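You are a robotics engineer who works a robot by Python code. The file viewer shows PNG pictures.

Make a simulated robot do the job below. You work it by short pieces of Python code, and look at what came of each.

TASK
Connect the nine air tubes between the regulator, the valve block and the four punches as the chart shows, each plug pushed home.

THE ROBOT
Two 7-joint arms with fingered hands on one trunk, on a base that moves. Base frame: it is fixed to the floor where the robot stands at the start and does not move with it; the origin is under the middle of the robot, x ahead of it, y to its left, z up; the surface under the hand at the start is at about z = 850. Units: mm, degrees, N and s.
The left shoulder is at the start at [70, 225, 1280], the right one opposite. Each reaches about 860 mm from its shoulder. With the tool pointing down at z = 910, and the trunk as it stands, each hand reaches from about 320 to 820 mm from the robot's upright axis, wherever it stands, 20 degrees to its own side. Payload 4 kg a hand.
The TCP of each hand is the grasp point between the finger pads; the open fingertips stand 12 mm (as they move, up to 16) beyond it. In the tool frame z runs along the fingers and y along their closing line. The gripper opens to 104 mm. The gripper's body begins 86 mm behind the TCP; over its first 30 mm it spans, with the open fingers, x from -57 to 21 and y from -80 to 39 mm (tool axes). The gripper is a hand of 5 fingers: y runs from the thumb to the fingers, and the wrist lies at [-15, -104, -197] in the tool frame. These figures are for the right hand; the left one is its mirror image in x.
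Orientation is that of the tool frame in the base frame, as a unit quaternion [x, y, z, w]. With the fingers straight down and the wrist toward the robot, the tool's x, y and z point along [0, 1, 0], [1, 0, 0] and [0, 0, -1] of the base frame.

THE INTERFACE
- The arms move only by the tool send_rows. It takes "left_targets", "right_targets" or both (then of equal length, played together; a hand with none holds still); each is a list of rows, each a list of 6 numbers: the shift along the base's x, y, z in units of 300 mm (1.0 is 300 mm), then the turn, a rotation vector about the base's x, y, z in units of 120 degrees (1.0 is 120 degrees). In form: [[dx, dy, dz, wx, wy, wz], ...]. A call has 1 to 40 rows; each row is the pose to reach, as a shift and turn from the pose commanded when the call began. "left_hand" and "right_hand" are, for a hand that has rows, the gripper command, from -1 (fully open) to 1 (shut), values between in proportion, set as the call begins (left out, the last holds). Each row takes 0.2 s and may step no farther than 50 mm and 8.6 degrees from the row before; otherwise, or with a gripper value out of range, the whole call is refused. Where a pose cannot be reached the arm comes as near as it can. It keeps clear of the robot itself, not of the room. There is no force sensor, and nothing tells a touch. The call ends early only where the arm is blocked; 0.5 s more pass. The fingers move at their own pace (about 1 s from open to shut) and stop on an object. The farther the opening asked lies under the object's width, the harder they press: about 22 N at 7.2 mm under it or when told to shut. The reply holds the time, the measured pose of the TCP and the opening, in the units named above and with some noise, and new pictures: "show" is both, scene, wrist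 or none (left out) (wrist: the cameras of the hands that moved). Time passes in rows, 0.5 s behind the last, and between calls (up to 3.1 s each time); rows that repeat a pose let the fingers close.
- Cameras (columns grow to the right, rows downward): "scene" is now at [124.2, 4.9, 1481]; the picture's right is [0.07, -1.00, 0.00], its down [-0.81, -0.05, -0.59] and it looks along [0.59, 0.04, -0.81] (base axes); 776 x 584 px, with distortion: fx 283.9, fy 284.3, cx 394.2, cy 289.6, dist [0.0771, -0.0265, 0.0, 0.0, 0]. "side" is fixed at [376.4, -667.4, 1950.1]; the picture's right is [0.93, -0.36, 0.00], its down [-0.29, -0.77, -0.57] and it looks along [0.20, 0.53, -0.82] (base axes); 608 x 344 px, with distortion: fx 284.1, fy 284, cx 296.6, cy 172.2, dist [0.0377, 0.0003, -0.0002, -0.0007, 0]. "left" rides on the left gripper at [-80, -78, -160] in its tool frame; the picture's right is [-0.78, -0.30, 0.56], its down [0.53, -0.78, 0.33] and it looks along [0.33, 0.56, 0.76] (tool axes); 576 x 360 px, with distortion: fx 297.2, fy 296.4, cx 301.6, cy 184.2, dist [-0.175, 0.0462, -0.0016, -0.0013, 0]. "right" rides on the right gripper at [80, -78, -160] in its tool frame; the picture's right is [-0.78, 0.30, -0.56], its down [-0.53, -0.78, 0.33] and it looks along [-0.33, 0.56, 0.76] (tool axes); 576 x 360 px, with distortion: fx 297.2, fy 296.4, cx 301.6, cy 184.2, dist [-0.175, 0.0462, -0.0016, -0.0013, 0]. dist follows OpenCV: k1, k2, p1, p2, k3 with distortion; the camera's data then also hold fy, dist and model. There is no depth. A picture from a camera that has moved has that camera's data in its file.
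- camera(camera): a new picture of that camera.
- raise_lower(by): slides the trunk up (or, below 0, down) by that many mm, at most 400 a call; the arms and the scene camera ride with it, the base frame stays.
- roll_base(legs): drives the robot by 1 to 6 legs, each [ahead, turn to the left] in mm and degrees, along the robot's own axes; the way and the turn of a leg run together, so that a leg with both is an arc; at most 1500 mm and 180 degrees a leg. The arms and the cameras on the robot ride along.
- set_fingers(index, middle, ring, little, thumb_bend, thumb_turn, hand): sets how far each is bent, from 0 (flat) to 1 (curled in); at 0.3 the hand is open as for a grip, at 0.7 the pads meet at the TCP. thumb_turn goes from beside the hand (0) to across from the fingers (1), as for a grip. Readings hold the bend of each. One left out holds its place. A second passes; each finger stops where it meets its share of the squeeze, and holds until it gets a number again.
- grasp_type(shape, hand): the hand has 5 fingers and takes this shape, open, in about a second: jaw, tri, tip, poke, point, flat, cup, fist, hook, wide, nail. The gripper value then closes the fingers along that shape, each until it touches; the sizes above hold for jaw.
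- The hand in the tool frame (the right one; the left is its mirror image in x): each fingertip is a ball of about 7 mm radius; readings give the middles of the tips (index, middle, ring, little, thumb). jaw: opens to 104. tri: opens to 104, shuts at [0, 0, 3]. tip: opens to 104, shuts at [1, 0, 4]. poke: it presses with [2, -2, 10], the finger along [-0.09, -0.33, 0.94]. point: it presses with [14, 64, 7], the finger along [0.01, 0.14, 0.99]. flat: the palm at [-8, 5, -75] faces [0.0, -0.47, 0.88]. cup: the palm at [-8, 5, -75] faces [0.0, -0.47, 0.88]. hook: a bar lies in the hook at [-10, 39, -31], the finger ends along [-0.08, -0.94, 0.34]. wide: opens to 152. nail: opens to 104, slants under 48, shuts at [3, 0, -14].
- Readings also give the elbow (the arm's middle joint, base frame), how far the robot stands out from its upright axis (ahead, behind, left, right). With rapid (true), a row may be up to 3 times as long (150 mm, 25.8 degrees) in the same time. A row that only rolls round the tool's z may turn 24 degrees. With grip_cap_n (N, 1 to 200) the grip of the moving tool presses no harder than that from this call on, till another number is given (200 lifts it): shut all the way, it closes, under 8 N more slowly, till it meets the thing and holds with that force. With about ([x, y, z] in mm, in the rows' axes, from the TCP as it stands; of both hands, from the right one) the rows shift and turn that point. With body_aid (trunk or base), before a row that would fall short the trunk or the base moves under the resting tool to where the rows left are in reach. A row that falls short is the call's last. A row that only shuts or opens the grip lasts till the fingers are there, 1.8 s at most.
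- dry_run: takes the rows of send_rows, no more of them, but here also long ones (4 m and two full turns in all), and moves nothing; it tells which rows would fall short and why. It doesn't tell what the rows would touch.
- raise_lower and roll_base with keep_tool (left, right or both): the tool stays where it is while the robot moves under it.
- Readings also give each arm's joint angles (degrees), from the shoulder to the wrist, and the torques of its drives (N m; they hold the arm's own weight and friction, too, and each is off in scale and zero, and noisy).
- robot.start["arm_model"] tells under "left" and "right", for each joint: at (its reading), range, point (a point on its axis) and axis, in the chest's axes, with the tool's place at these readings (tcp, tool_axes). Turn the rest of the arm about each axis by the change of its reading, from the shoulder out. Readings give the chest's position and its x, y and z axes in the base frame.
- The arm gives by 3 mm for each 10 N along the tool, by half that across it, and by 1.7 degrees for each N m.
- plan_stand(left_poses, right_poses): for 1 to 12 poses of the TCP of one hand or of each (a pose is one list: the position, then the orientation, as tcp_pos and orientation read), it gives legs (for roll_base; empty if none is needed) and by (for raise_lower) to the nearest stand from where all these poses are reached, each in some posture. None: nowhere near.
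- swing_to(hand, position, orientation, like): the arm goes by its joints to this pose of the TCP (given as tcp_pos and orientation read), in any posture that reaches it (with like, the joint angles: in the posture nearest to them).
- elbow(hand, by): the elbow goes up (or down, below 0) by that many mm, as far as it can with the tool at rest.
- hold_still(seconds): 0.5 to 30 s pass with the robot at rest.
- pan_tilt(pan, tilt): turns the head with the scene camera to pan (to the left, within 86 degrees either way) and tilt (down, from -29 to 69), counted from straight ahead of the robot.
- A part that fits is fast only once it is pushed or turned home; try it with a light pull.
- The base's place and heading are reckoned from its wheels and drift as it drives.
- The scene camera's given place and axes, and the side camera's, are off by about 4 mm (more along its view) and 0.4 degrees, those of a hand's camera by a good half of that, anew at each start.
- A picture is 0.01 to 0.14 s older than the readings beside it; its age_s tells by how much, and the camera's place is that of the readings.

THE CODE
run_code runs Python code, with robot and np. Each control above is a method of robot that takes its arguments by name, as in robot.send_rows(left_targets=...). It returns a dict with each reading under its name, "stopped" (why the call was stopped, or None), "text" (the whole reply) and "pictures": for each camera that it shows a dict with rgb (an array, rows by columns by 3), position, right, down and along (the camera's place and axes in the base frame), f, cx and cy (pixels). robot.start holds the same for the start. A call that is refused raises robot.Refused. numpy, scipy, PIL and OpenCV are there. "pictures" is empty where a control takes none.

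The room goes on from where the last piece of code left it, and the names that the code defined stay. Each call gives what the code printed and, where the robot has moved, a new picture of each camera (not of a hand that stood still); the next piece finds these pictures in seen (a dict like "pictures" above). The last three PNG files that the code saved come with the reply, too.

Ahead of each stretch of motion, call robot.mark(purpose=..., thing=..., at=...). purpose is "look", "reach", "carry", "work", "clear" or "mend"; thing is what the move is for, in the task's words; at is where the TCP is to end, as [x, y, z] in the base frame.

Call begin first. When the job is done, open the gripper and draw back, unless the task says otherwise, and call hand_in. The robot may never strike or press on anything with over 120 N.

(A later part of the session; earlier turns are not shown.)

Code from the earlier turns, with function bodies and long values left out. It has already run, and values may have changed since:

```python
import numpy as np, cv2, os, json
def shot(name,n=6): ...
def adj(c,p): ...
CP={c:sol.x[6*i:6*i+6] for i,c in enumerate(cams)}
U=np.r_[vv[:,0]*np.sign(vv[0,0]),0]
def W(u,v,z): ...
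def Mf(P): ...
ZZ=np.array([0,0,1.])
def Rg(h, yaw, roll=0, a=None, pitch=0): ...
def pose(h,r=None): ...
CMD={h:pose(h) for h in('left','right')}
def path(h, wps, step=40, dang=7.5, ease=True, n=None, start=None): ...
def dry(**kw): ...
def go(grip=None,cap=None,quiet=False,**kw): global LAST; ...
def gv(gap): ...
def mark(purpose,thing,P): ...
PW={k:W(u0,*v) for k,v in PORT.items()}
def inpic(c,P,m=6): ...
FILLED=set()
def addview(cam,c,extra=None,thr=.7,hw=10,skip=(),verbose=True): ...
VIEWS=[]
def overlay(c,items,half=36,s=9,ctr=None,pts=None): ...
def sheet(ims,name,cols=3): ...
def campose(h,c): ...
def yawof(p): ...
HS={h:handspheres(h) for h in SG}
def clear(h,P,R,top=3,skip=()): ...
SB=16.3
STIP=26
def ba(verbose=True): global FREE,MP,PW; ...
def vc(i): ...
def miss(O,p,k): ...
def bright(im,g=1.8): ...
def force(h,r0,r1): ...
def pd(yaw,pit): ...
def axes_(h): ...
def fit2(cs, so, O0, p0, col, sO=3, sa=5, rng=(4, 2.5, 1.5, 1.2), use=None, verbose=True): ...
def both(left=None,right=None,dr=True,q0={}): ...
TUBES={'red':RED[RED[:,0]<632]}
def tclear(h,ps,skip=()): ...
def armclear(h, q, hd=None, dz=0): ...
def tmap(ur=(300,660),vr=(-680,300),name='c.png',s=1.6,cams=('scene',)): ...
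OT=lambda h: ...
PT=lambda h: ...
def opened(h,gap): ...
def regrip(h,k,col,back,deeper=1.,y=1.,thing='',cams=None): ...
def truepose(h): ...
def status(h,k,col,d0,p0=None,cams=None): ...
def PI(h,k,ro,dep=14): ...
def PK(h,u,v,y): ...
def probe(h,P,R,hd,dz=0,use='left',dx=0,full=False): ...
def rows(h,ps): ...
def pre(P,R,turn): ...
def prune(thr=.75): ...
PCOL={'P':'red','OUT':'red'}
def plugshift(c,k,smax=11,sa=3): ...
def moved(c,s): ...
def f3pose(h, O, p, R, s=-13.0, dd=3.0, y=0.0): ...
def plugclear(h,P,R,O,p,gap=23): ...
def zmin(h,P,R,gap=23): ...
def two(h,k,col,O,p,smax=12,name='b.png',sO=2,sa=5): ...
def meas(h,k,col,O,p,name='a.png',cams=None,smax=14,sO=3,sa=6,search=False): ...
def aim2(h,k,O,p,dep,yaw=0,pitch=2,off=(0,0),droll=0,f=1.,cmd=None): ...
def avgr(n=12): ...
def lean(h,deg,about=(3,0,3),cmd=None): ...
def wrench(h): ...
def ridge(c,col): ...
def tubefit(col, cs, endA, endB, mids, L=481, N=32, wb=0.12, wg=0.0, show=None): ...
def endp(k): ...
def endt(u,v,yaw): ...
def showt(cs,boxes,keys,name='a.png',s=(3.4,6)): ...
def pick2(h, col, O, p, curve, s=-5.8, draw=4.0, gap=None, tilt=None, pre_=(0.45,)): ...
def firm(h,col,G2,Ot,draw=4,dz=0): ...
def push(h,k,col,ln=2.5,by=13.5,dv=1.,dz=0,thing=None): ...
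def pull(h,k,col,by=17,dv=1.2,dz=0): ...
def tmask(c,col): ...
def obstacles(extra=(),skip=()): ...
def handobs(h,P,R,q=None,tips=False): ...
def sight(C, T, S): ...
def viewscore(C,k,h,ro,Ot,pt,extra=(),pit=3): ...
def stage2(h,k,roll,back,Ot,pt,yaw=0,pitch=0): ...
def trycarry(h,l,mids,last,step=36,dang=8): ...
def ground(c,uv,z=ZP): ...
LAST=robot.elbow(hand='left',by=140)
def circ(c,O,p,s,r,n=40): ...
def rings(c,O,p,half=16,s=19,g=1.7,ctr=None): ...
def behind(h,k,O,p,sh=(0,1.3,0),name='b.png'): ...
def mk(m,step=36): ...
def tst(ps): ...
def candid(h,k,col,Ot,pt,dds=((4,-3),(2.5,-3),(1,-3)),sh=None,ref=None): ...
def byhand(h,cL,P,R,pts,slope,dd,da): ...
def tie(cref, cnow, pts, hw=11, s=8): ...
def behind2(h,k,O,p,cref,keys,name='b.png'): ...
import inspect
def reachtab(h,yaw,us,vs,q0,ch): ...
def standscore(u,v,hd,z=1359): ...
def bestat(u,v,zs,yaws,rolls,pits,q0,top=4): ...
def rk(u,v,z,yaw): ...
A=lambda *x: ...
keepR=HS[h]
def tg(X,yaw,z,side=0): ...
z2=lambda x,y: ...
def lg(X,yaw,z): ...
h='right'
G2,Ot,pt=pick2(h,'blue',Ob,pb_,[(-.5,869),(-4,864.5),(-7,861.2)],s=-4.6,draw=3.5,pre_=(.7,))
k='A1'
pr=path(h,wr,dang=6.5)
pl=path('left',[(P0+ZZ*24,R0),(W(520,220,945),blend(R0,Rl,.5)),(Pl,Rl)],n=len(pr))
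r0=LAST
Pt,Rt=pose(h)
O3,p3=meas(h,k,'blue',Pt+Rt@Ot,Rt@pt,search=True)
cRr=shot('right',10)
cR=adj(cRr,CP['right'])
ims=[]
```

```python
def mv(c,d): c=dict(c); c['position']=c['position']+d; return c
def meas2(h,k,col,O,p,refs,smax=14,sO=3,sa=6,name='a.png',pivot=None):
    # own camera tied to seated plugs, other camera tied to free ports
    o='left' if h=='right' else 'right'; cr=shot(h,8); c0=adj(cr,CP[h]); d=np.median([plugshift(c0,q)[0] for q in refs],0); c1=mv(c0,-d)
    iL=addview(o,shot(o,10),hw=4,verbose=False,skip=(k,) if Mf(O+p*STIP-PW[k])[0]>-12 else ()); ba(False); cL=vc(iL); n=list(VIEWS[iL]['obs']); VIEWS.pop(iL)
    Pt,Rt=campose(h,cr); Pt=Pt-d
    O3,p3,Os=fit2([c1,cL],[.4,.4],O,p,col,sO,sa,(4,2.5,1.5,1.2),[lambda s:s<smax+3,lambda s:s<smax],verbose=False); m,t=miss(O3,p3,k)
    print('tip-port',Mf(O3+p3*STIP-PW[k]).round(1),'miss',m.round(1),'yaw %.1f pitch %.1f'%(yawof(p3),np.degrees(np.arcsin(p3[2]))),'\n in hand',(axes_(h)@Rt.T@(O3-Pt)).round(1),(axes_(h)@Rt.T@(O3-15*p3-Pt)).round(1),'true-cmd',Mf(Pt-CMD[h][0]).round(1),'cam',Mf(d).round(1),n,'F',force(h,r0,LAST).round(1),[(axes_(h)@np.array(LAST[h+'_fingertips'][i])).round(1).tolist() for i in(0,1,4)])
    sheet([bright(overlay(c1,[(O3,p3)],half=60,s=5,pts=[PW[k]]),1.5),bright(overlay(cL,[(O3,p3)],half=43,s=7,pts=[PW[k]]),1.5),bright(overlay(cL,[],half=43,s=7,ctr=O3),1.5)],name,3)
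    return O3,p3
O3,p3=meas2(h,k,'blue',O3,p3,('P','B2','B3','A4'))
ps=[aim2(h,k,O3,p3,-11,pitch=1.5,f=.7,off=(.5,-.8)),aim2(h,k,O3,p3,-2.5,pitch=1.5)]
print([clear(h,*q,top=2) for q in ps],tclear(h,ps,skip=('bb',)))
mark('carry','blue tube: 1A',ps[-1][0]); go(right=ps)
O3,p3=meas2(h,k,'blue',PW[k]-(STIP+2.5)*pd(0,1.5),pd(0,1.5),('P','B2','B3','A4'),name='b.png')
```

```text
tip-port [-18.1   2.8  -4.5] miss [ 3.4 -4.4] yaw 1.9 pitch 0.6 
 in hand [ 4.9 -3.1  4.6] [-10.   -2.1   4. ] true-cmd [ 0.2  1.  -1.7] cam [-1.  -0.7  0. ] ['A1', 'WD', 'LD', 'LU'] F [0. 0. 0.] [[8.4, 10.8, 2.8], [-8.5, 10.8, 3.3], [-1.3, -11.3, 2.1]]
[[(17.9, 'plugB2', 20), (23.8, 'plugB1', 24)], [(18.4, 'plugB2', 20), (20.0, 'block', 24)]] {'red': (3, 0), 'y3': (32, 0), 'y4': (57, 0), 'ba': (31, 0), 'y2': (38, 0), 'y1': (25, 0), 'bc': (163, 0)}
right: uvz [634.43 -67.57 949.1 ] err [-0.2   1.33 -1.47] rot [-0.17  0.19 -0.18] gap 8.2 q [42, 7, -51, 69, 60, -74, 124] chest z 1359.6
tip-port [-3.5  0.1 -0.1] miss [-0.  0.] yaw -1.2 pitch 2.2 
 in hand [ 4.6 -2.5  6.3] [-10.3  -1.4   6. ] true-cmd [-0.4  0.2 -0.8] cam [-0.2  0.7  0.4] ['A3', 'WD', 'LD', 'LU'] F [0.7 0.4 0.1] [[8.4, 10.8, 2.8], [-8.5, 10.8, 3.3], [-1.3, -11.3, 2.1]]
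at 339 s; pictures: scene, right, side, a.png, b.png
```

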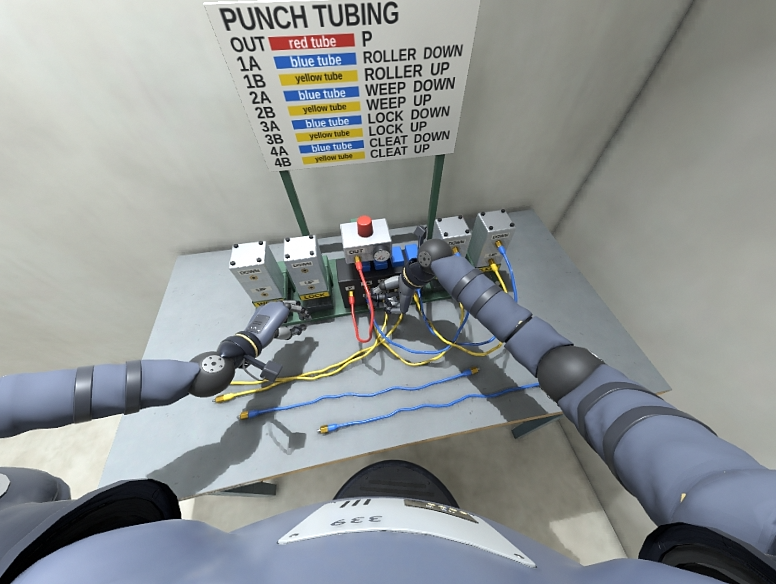

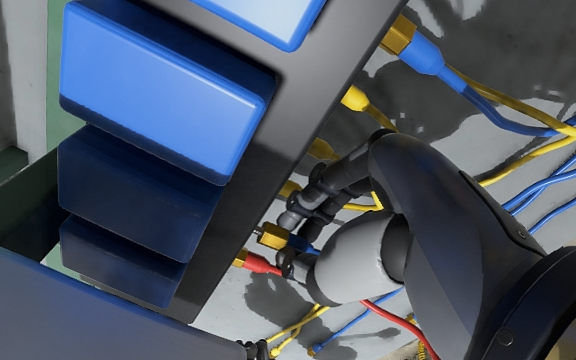

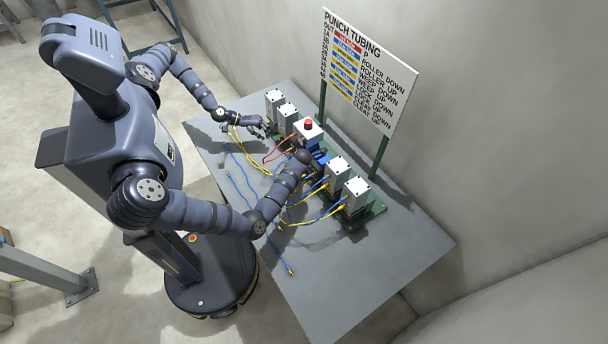

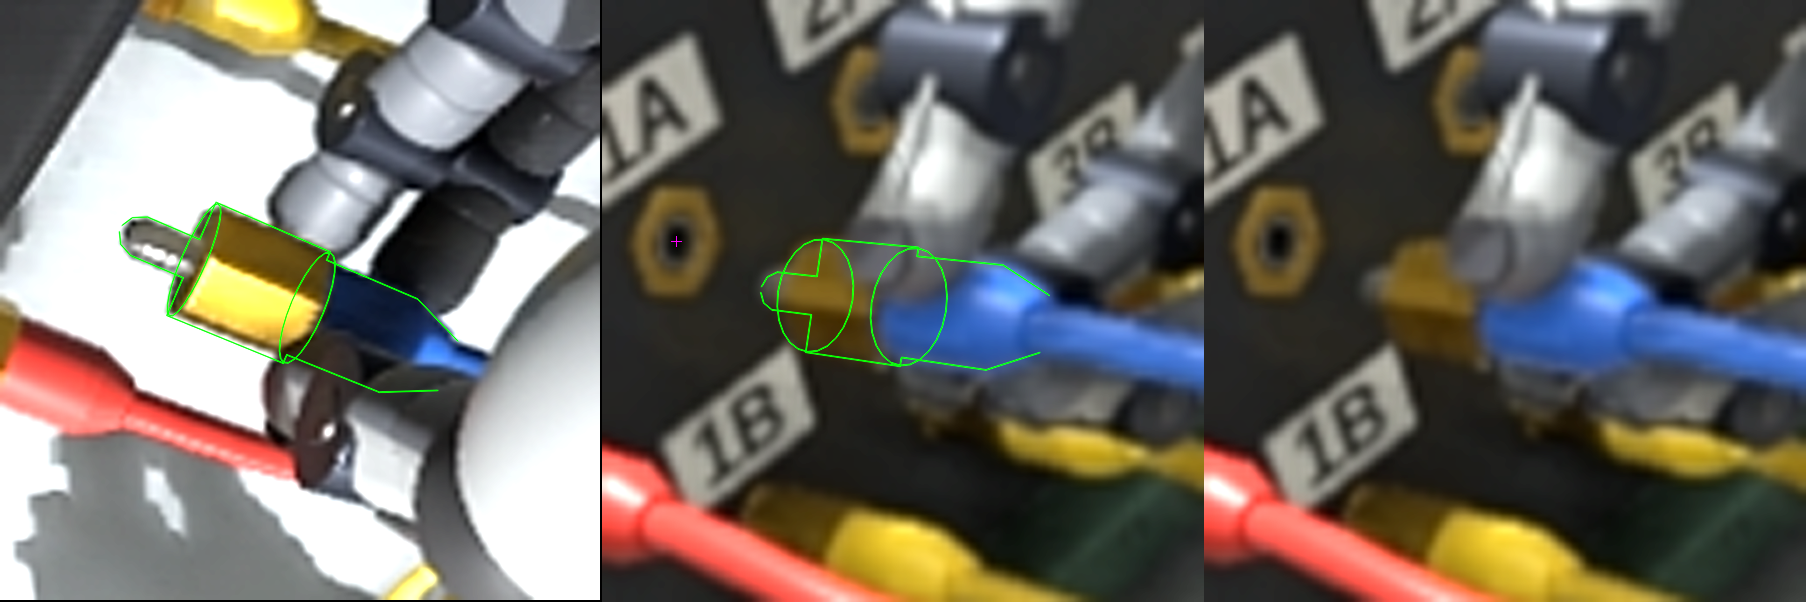

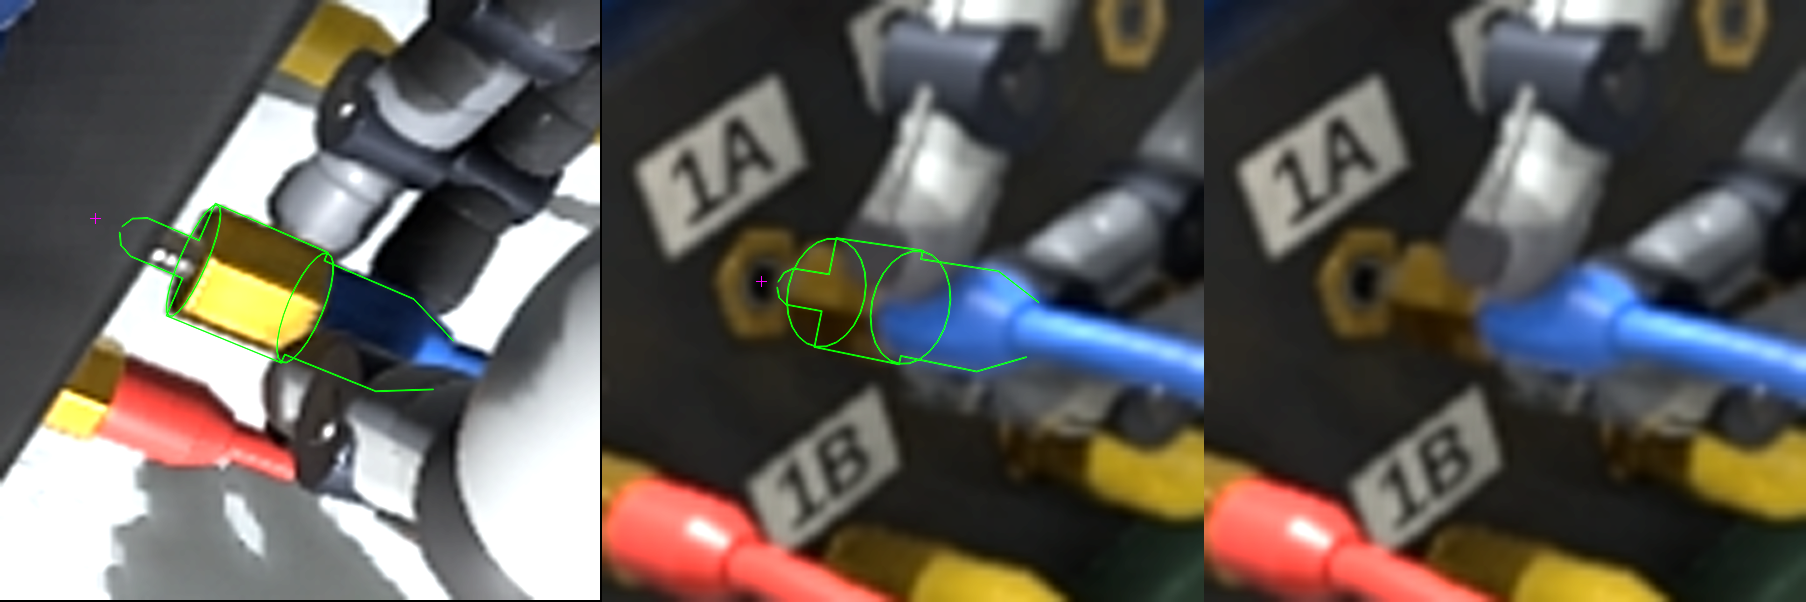

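```python
P0,R0=CMD[h]; D=W(11.5,0,.4); ps=[(P0+D*f,R0) for f in(.45,.8,1)]
mark('work','blue tube: 1A',ps[-1][0]); Pb=truepose(h)[0]; go(right=ps); print('adv',Mf(truepose(h)[0]-Pb))
O3,p3=meas2(h,k,'blue',PW[k]-(STIP-4)*pd(0,1.5),pd(0,1.5),('P','B3','A4'),smax=10); wrench(h)
```

```text
right: uvz [642.86 -68.35 951.  ] err [-3.26  0.55  0.03] rot [-0.23  0.36  0.2 ] gap 8.2 q [43, 6, -51, 65, 61, -74, 122] chest z 1357.5
adv [ 8.08 -0.76 -1.14]
tip-port [ 3.5 -0.7 -0.4] miss [-0.7 -0.5] yaw -0.7 pitch 1.4 
 in hand [ 3.9 -3.   5.6] [-11.   -2.    5.1] true-cmd [-3.9 -0.1 -1.9] cam [-0.2  0.2 -0.1] ['A3', 'WD', 'LD', 'LU'] F [9.8 2.3 0.7] [[8.4, 10.8, 2.8], [-8.5, 10.8, 3.3], [-2.2, -11.0, 1.9]]
dt [ 4.34 -1.31  2.6  -0.25 -0.27  1.32  0.17] per N at tcp [ 0.4   0.08  0.25 -0.03 -0.09  0.19  0.03] ratio [ 11. -17.  10.   8.   3.   7.   5.] F [16.  3.  0.] M [0.1 1.6 1.2]
at 340 s; pictures: scene, right, side, a.png
```

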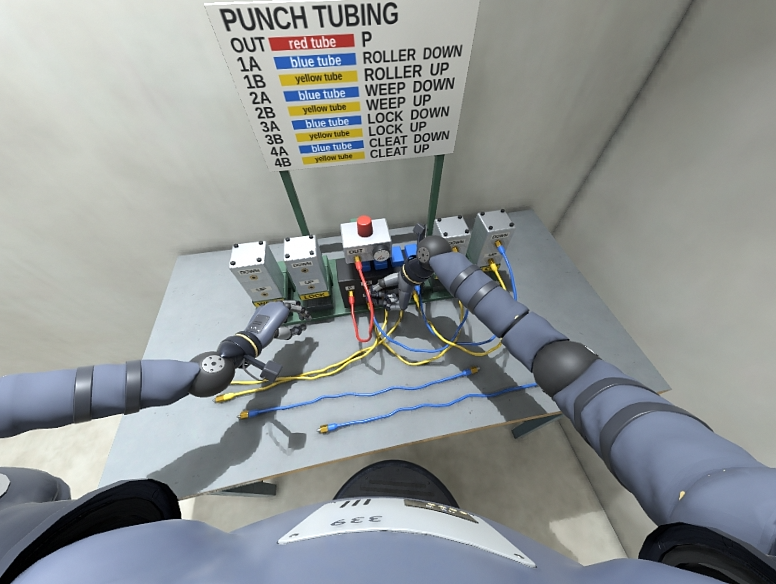

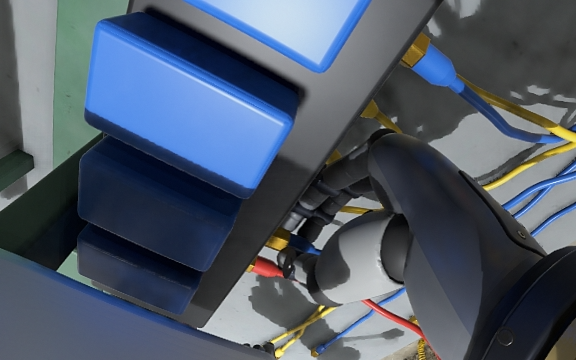

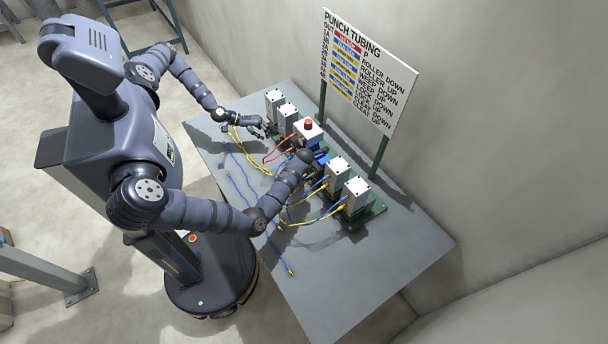

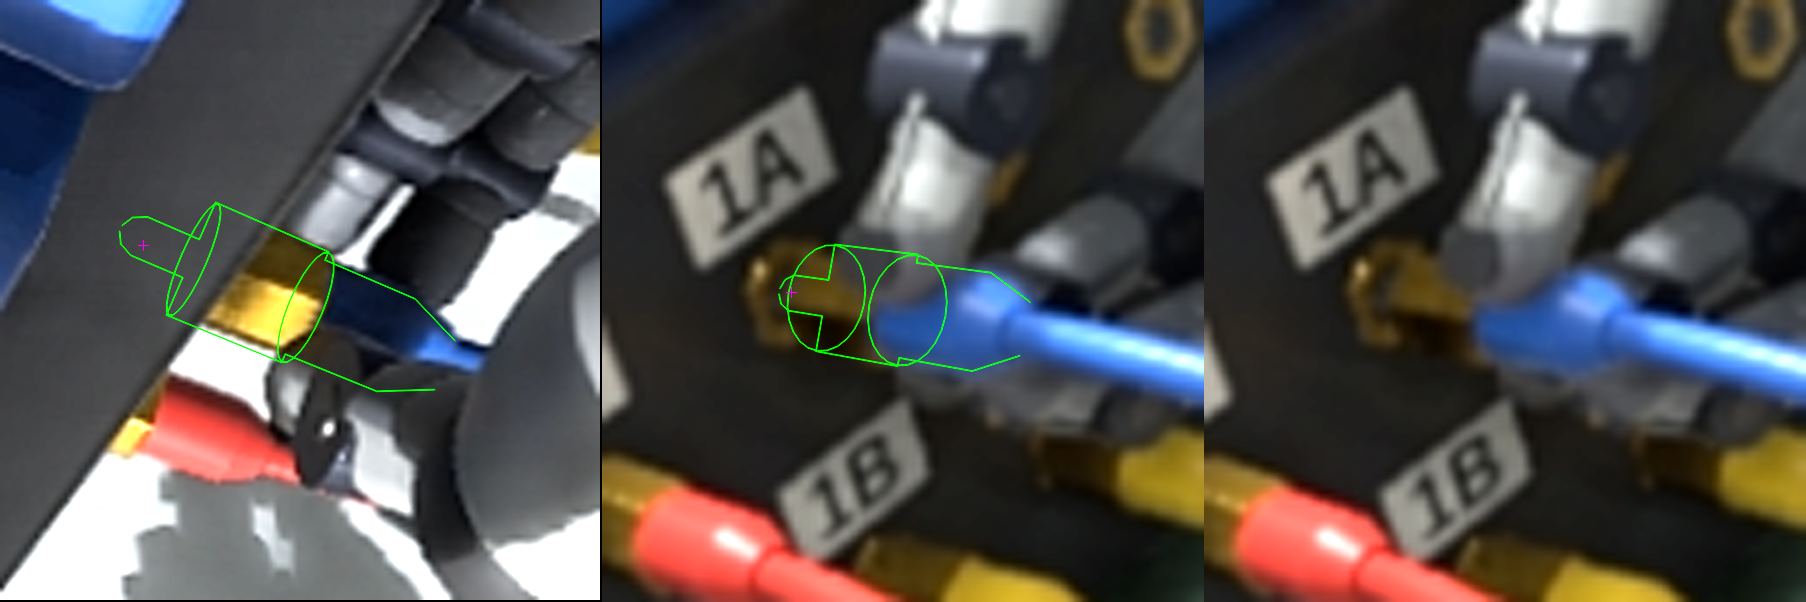

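```python
a=lean(h,1,(9,0,4)); b=lean(h,2,(9,0,4)); D=W(13.5,1.4,.2); ps=[(a[0]+.2*D,a[1])]+[(b[0]+f*D,b[1]) for f in(.45,.73,1)]
print(clear(h,ps[-1][0]-9*U,ps[-1][1],top=4))
Pb=truepose(h)[0]; mark('work','blue tube: 1A',ps[-1][0]); go(right=ps); print('adv',Mf(truepose(h)[0]-Pb))
O3,p3=meas2(h,k,'blue',PW[k]-(STIP-9)*pd(0,1.5),pd(0,1.5),('P','B3','A4'),smax=6); wrench(h)
```

```text
[(4.5, 'block', 24), (16.4, 'plugB2', 21), (22.5, 'plugB1', 23), (22.9, 'gauge', 10)]
right: uvz [649.75 -68.76 949.6 ] err [-9.75 -1.49 -1.46] rot [-0.16  0.44  0.78] gap 8.1 q [44, 5, -51, 63, 60, -72, 122] chest z 1358.0
adv [ 8.1   0.04 -0.97]
tip-port [ 5.  -1.2 -0.3] miss [-1.  -0.8] yaw -2.4 pitch 5.8 
 in hand [-2.4 -2.1  5.3] [-17.3  -0.3   5.3] true-cmd [-9.4 -1.5 -3.1] cam [-0. -0.  0.] ['WD', 'LD', 'LU'] F [20.1  6.7 -0.5] [[6.9, 9.2, 3.0], [-8.1, 11.6, 4.1], [-8.0, -10.7, 1.5]]
dt [ 7.66 -3.    3.7   0.61 -0.67  3.76  0.49] per N at tcp [ 0.4   0.08  0.25 -0.02 -0.08  0.19  0.03] ratio [ 19. -39.  15. -25.   8.  19.  15.] F [24.  7. -1.] M [-0.3  1.   0.8]
at 341 s; pictures: scene, right, side, a.png
```

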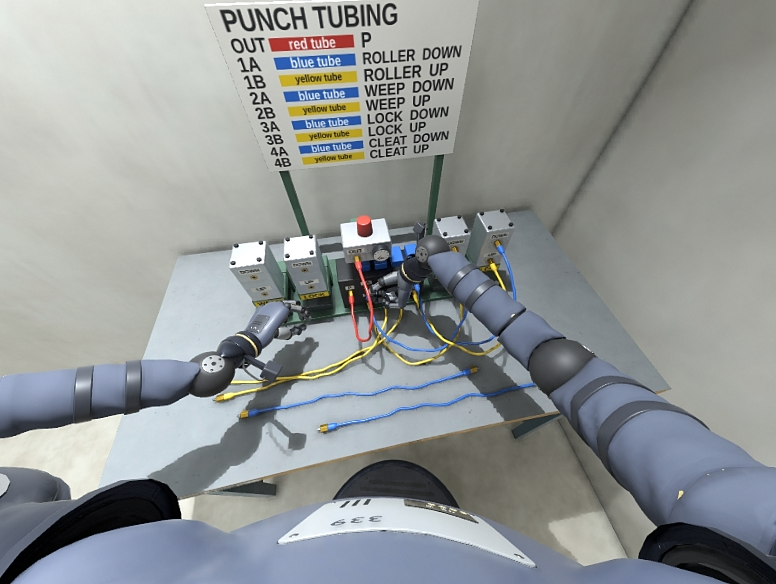

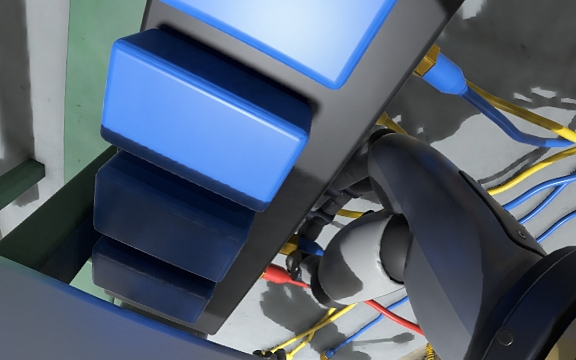

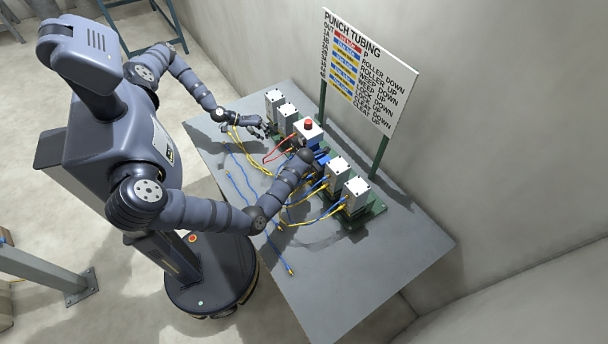

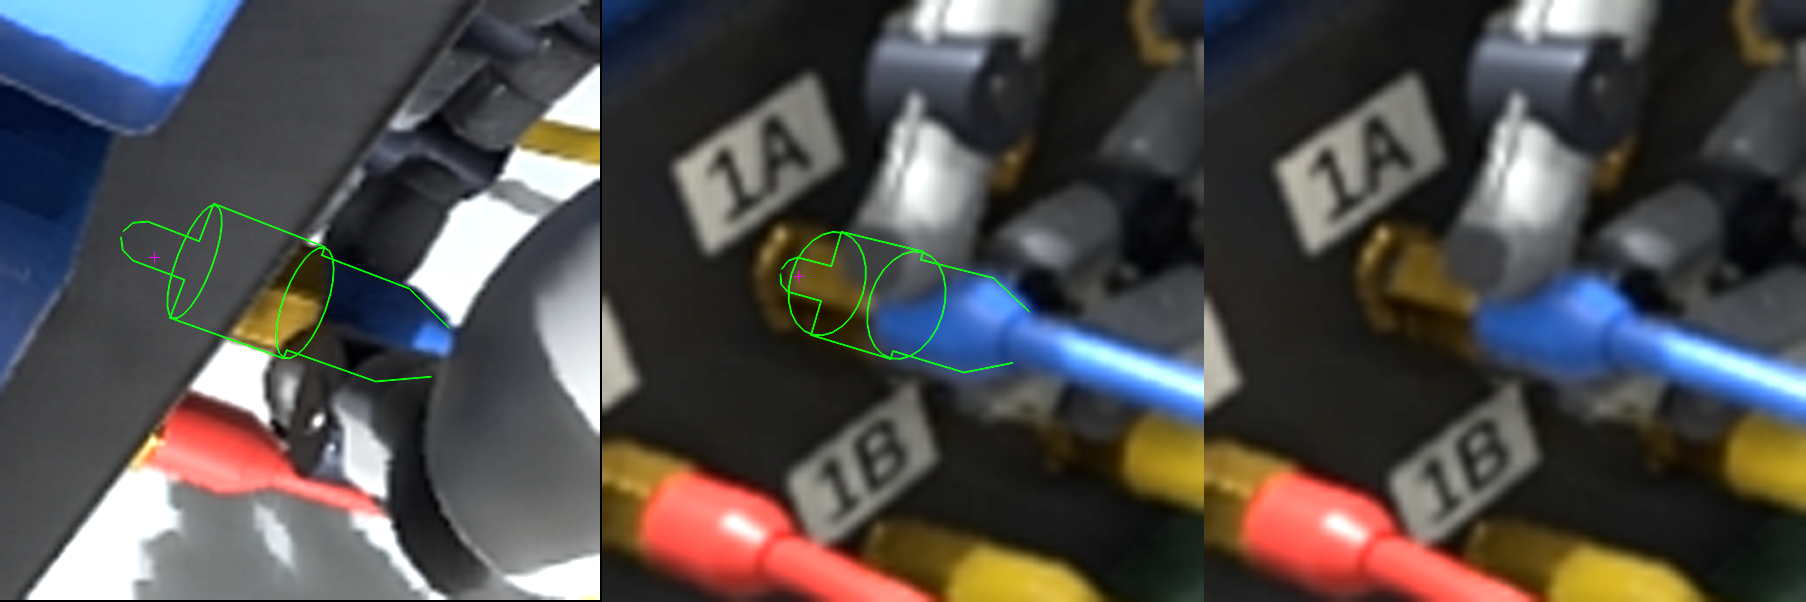

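```python
P0,R0=CMD[h]; ps=[(P0+W(*d),R0) for d in((-3,-1.0,2.0),(-1,-1.3,2.7),(2.5,-1.3,2.9))]
Pb=truepose(h)[0]; mark('work','blue tube: 1A',ps[-1][0]); go(right=ps); print('adv',Mf(truepose(h)[0]-Pb))
O3,p3=meas2(h,k,'blue',PW[k]-(STIP-8)*pd(0,2),pd(0,2),('P','A4'),smax=6); wrench(h)
```

```text
right: uvz [653.07 -68.17 951.7 ] err [-8.94  0.4  -2.26] rot [-0.16  0.44  0.78] gap 7.4 q [44, 5, -51, 63, 60, -73, 122] chest z 1358.0
adv [ 1.3  -0.1   2.29]
tip-port [10.1 -0.4 -2.8] miss [-0.4 -1.9] yaw -0.2 pitch -4.9 
 in hand [ 0.1 -2.4  5.2] [-14.8  -2.9   3.6] true-cmd [-9.5 -0.2 -3.8] cam [-1.1 -0.1  0.1] ['WD', 'LD', 'LU'] F [19.1  5.   1.1] [[10.8, 10.4, 3.0], [-9.2, 11.4, 3.2], [-4.4, -11.2, 1.7]]
dt [ 8.05 -2.36  4.3   0.61 -0.65  3.53  0.44] per N at tcp [ 0.4   0.08  0.25 -0.03 -0.08  0.19  0.03] ratio [ 20. -30.  18. -24.   8.  18.  13.] F [24.  6.  1.] M [-0.1  1.2  0.9]
at 342 s; pictures: scene, right, side, a.png
```

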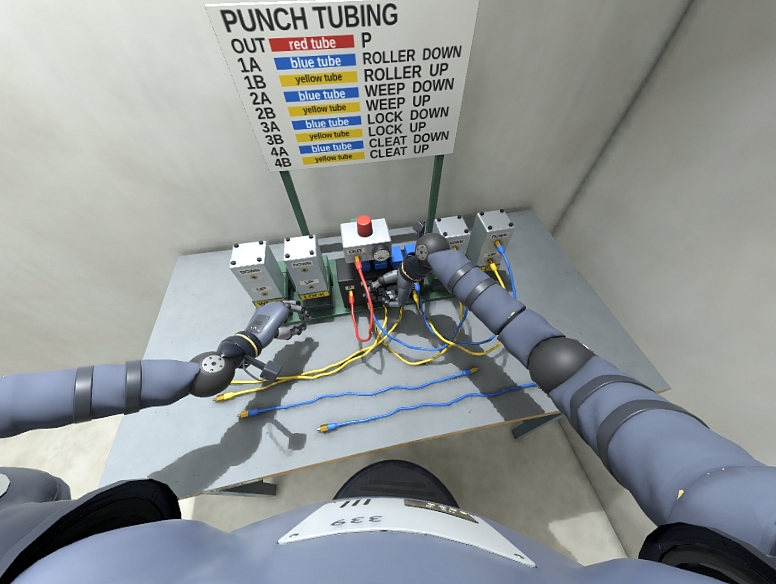

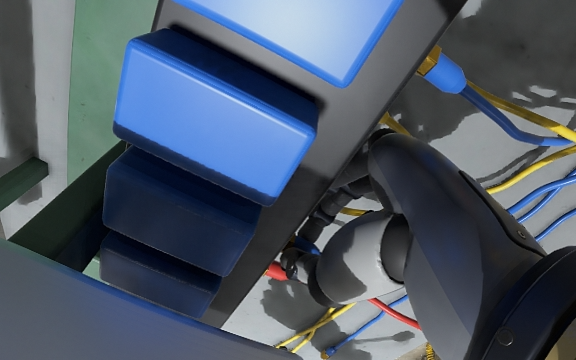

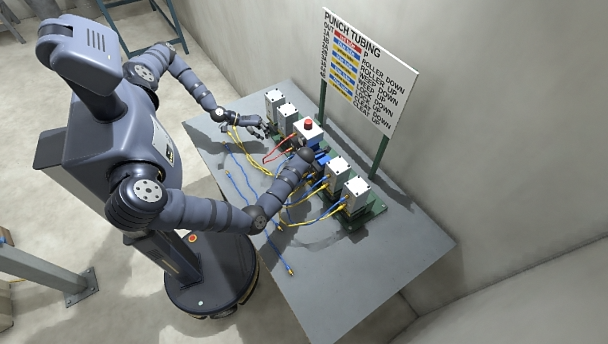

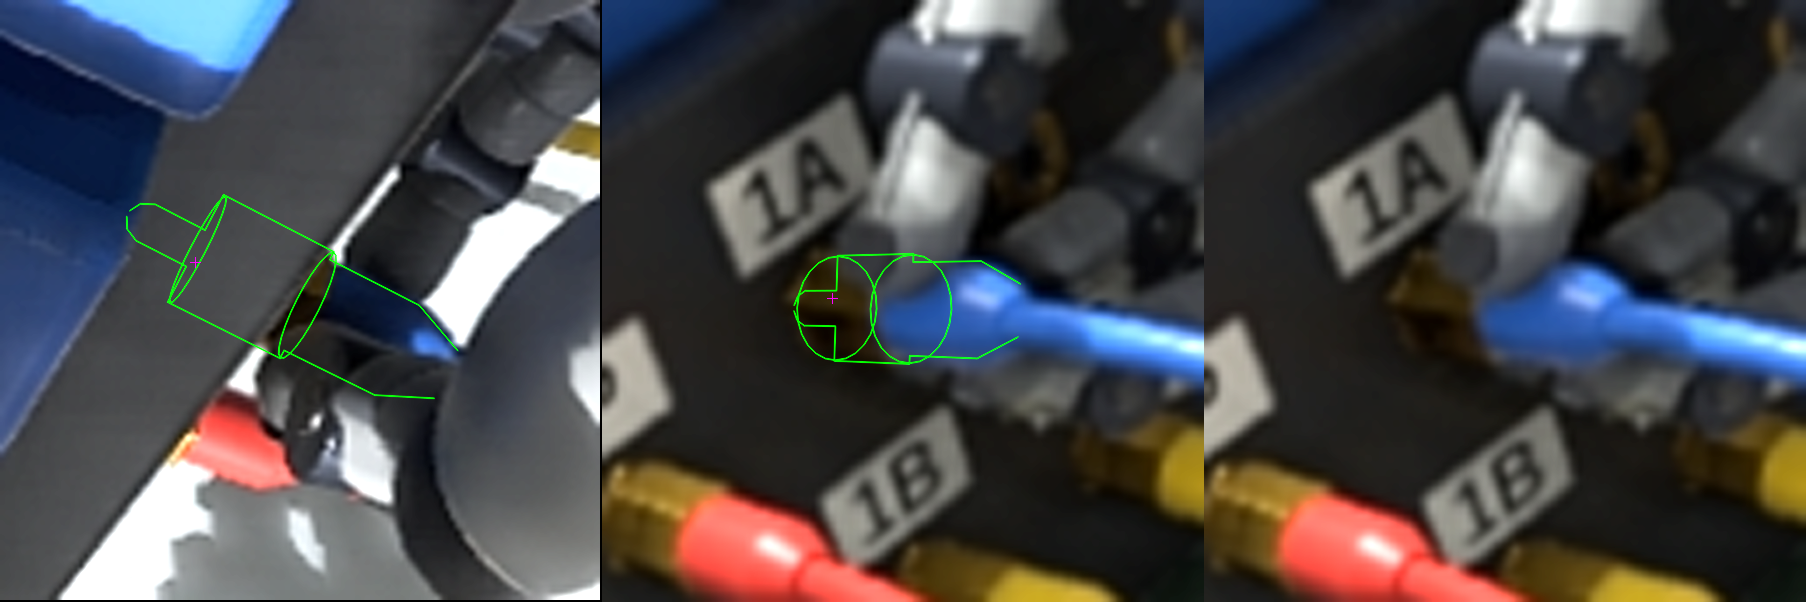

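```python
P0,R0=CMD[h]; P1=P0+W(-18,-.8,-3.0); Pb=truepose(h)[0]
mark('work','blue tube: 1A',P1); go(right=[(P0+(P1-P0)*f,R0) for f in(.5,1)]); print('adv',Mf(truepose(h)[0]-Pb))
O3,p3=meas2(h,k,'blue',PW[k]-SB*U,U,('P','A4'),smax=6,sa=3); wrench(h)
```

```text
right: uvz [639.24 -71.72 954.6 ] err [-4.76 -2.34  3.64] rot [-0.18 -0.47  0.05] gap 6.2 q [42, 7, -51, 69, 58, -73, 125] chest z 1358.8
adv [-12.72  -3.87   1.25]
tip-port [11.3  0.2 -1.3] miss [ 0.7 -1.4] yaw -2.8 pitch 0.5 
 in hand [13.  -2.5 11.6] [-2.  -2.1 10.9] true-cmd [-3.7 -2.3  0.4] cam [-1.5 -0.9 -0. ] ['A3', 'WD', 'LD', 'LU'] F [ 8.5  7.6 -6.1] [[6.5, 5.3, 1.2], [-8.5, 8.5, 4.3], [7.1, -5.6, 0.6]]
dt [-0.15 -3.26 -0.15 -0.95 -0.11  0.91  0.12] per N at tcp [ 0.4   0.07  0.26 -0.04 -0.09  0.19  0.03] ratio [ -0. -48.  -1.  25.   1.   5.   4.] F [12.  8. -6.] M [0.1 1.  0.7]
at 343 s; pictures: scene, right, side, a.png
```

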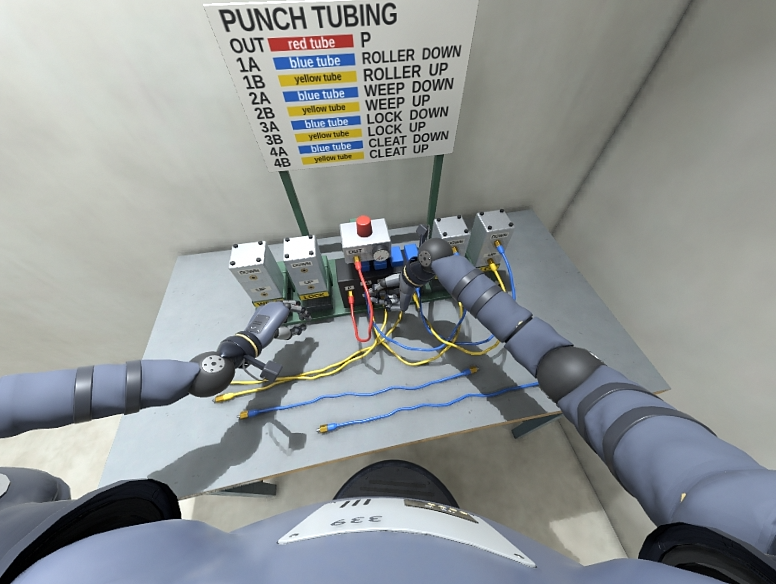

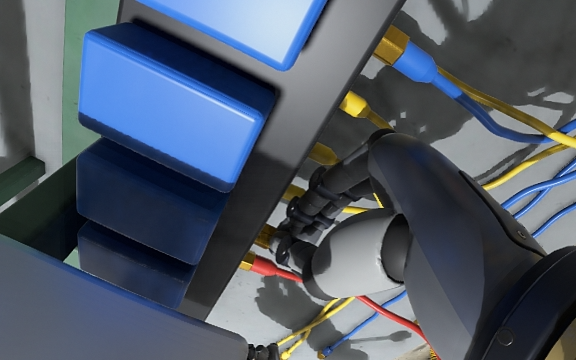

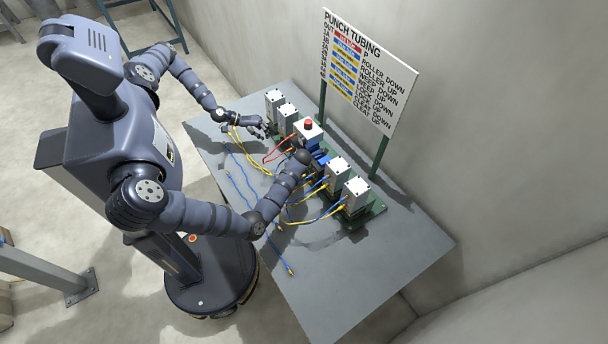

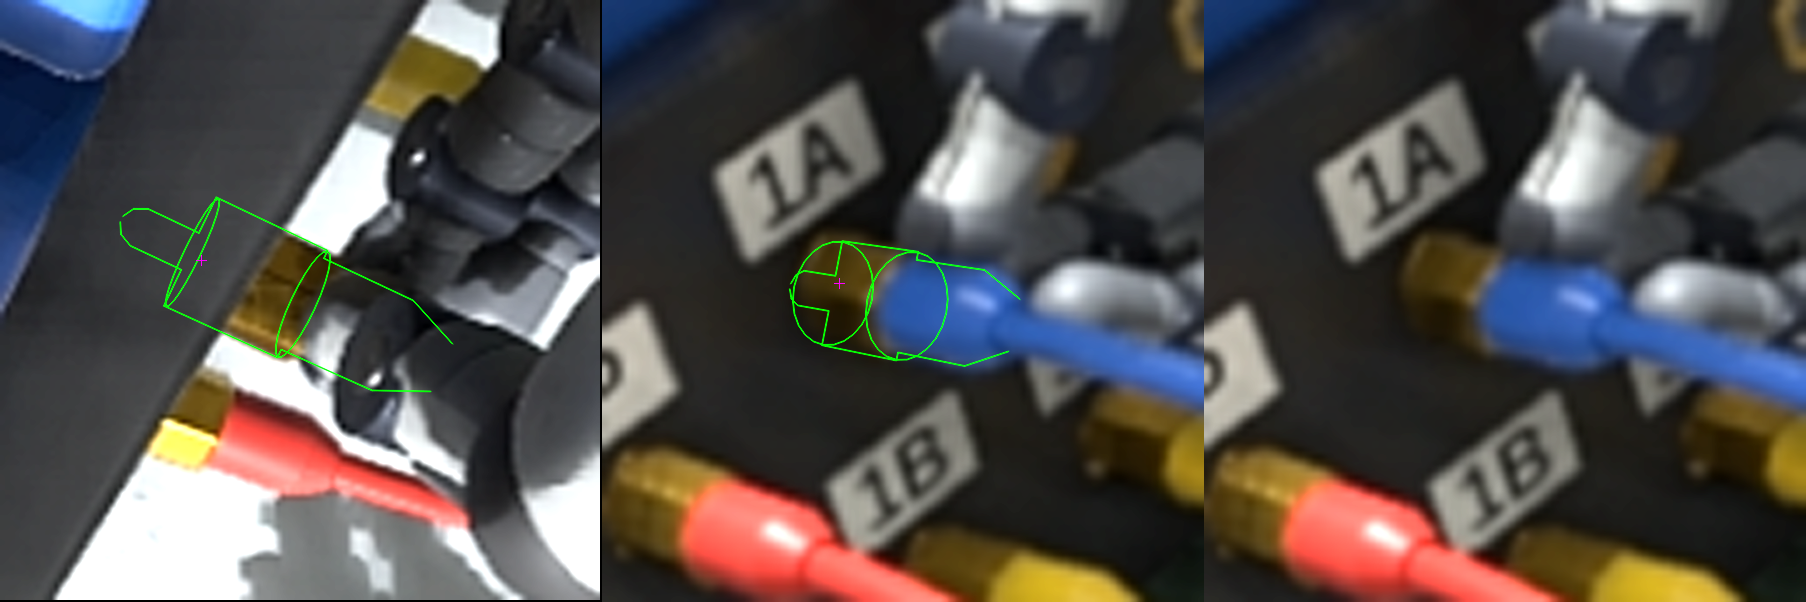

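```python
FILLED.add('A1'); cs=adj(shot('scene',8),CP['scene']); cd=adj(shot('side',10),CP['side']); cL=adj(shot('left',6),CP['left'])
TUBES['bb']=tubefit('blue',[cs,cd,cL],endp('RD'),endp('A1'),[A(570,-283,1025),A(515,-255,965),A(482,-190,910),A(500,-115,905),A(560,-75,935)])
print(TUBES['bb'][::5].round().tolist())
P0,R0=CMD[h]; l0=[(P0+W(0,-6,2),R0)]
wps=[(P0+W(-18,-22,8),R0),(W(580,-115,965),Rg(h,8,60,pitch=4)),(W(515,-140,960),Rg(h,25,38,pitch=4)),(W(440,-150,955),Rg(h,50,5))]
pr=path(h,wps,start=l0[-1]); HS[h]=opened(h,21)
print(len(pr),tclear(h,pr),[clear(h,*q,top=1)[0][:2] for q in l0+pr[:3]]); qs=both(right=l0+pr); print([armclear(h,q)[:2] for q in qs['right'][::2]]); HS[h]=keepR
```

```text
[[632.0, -287.0, 1051.0], [599.0, -287.0, 1036.0], [572.0, -285.0, 1014.0], [546.0, -279.0, 991.0], [522.0, -269.0, 966.0], [503.0, -252.0, 942.0], [490.0, -230.0, 918.0], [487.0, -201.0, 898.0], [495.0, -168.0, 888.0], [506.0, -135.0, 894.0], [520.0, -106.0, 909.0], [541.0, -81.0, 923.0], [570.0, -65.0, 935.0], [604.0, -61.0, 945.0]]
14 {'red': (12, 0), 'y3': (43, 0), 'bb': (20, 0), 'y4': (38, 5), 'ba': (16, 0), 'y2': (33, 0), 'y1': (31, 0), 'bc': (88, 12)} [(2.6, 'plugA1'), (6.8, 'R'), (10.5, 'R'), (26.1, 'R')]
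right 15 margin 16 end q [  65   21 -108  120   29  -98  134] clear (2.6, 'plugA1', 30)
arms apart 141 at 14
['every row is in reach']
[((10, 'block'), (10, 'red')), ((11, 'R'), (17, 'ba')), ((46, 'R'), (22, 'ba')), ((68, 'gauge'), (26, 'ba')), ((85, 'gauge'), (39, 'ba')), ((127, 'gauge'), (53, 'bb')), ((166, 'gauge'), (59, 'bb')), ((178, 'gauge'), (66, 'bb'))]
at 343 s; pictures: scene, side
```

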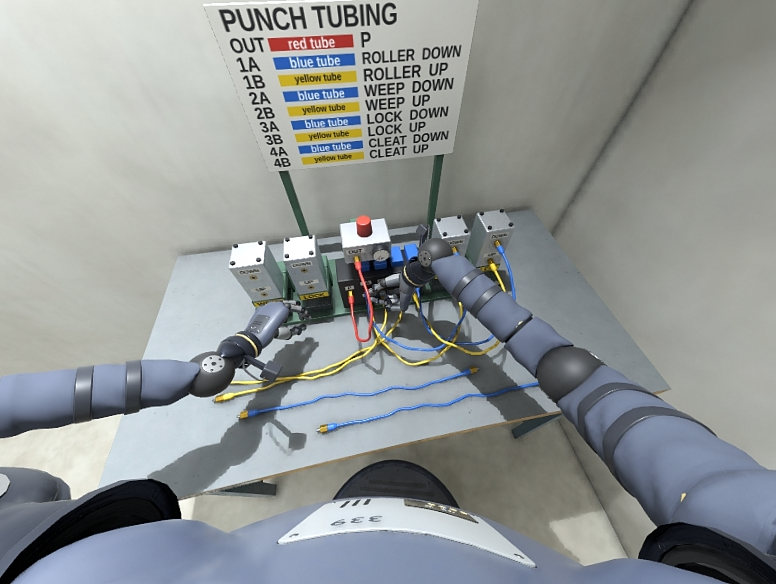

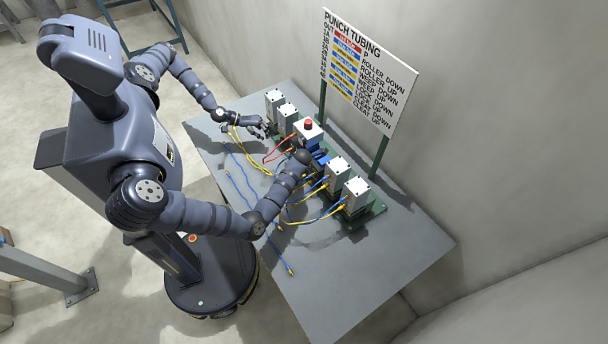

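```python
wps=[(P0+W(-24,-15,6),R0),(W(580,-108,963),Rg(h,8,58,pitch=4)),(W(515,-138,960),Rg(h,25,38,pitch=4)),(W(440,-150,955),Rg(h,50,5))]
pr=path(h,wps,start=l0[-1]); HS[h]=opened(h,21)
print(tclear(h,pr),[clear(h,*q,top=1)[0][:2] for q in pr[:4]]); HS[h]=keepR; print(dry(right=l0+pr)[:60])
mark('clear','blue tube: 1A',pr[-1][0]); go(right=l0,grip=gv(21),quiet=True); go(right=pr)
iL=addview('left',shot('left',10),hw=5); ba(False); cL=vc(iL); VIEWS.pop(iL); cR=adj(shot('right',8),CP['right'])
for kk in('P','A1','B1','B2','B3','A4'): print(kk,[Mf(plugshift(c,kk)[0]).round(1) if inpic(c,PW[kk]-20*U) else None for c in(cL,cR)])
sheet([np.ascontiguousarray(bright(overlay(cL,[(PW[kk]-SB*U,U) for kk in('P','A1','B1','B2')],half=70,s=6,ctr=PW['A1']-15*U-20*ZZ),1.5))],'a.png')
cs=tmap((330,700),(-500,420),s=1.9)
```

```text
{'red': (9, 0), 'y3': (39, 0), 'bb': (16, 0), 'y4': (39, 5), 'ba': (20, 1), 'y2': (34, 0), 'y1': (29, 0), 'bc': (88, 11)} [(7.5, 'plugA1'), (21.0, 'R'), (30.7, 'plugA4'), (44.4, 'plugA4')]
every row is in reach
right fingertips at the last pose, as 
right: uvz [ 438.63 -147.68  954.4 ] err [-1.37  2.32 -0.6 ] rot [-0.05 -0.02  0.06] gap 23.1 q [47, 24, -91, 121, 16, -106, 118] chest z 1357.1
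left 5 {'A2': [-0.7, -0.5], 'A3': [-0.6, -0.5], 'WD': [-0.6, 0.6], 'LD': [-0.5, 0.3], 'LU': [-0.4, 0.1]}
P [array([-0.7, -0.8, -0. ]), None]
A1 [array([-0.3,  0.2, -0.8]), None]
B1 [array([-1. , -1. , -0.1]), array([-1.2, -0.5, -1. ])]
B2 [array([-0.6,  0.1, -0.7]), array([-2.7,  0. , -2.2])]
B3 [array([ 0.2,  0.4, -0.5]), array([-0.6,  0.9, -0.8])]
A4 [array([-0. , -0.3,  0.8]), None]
at 348 s; pictures: scene, right, side, a.png, c.png
```

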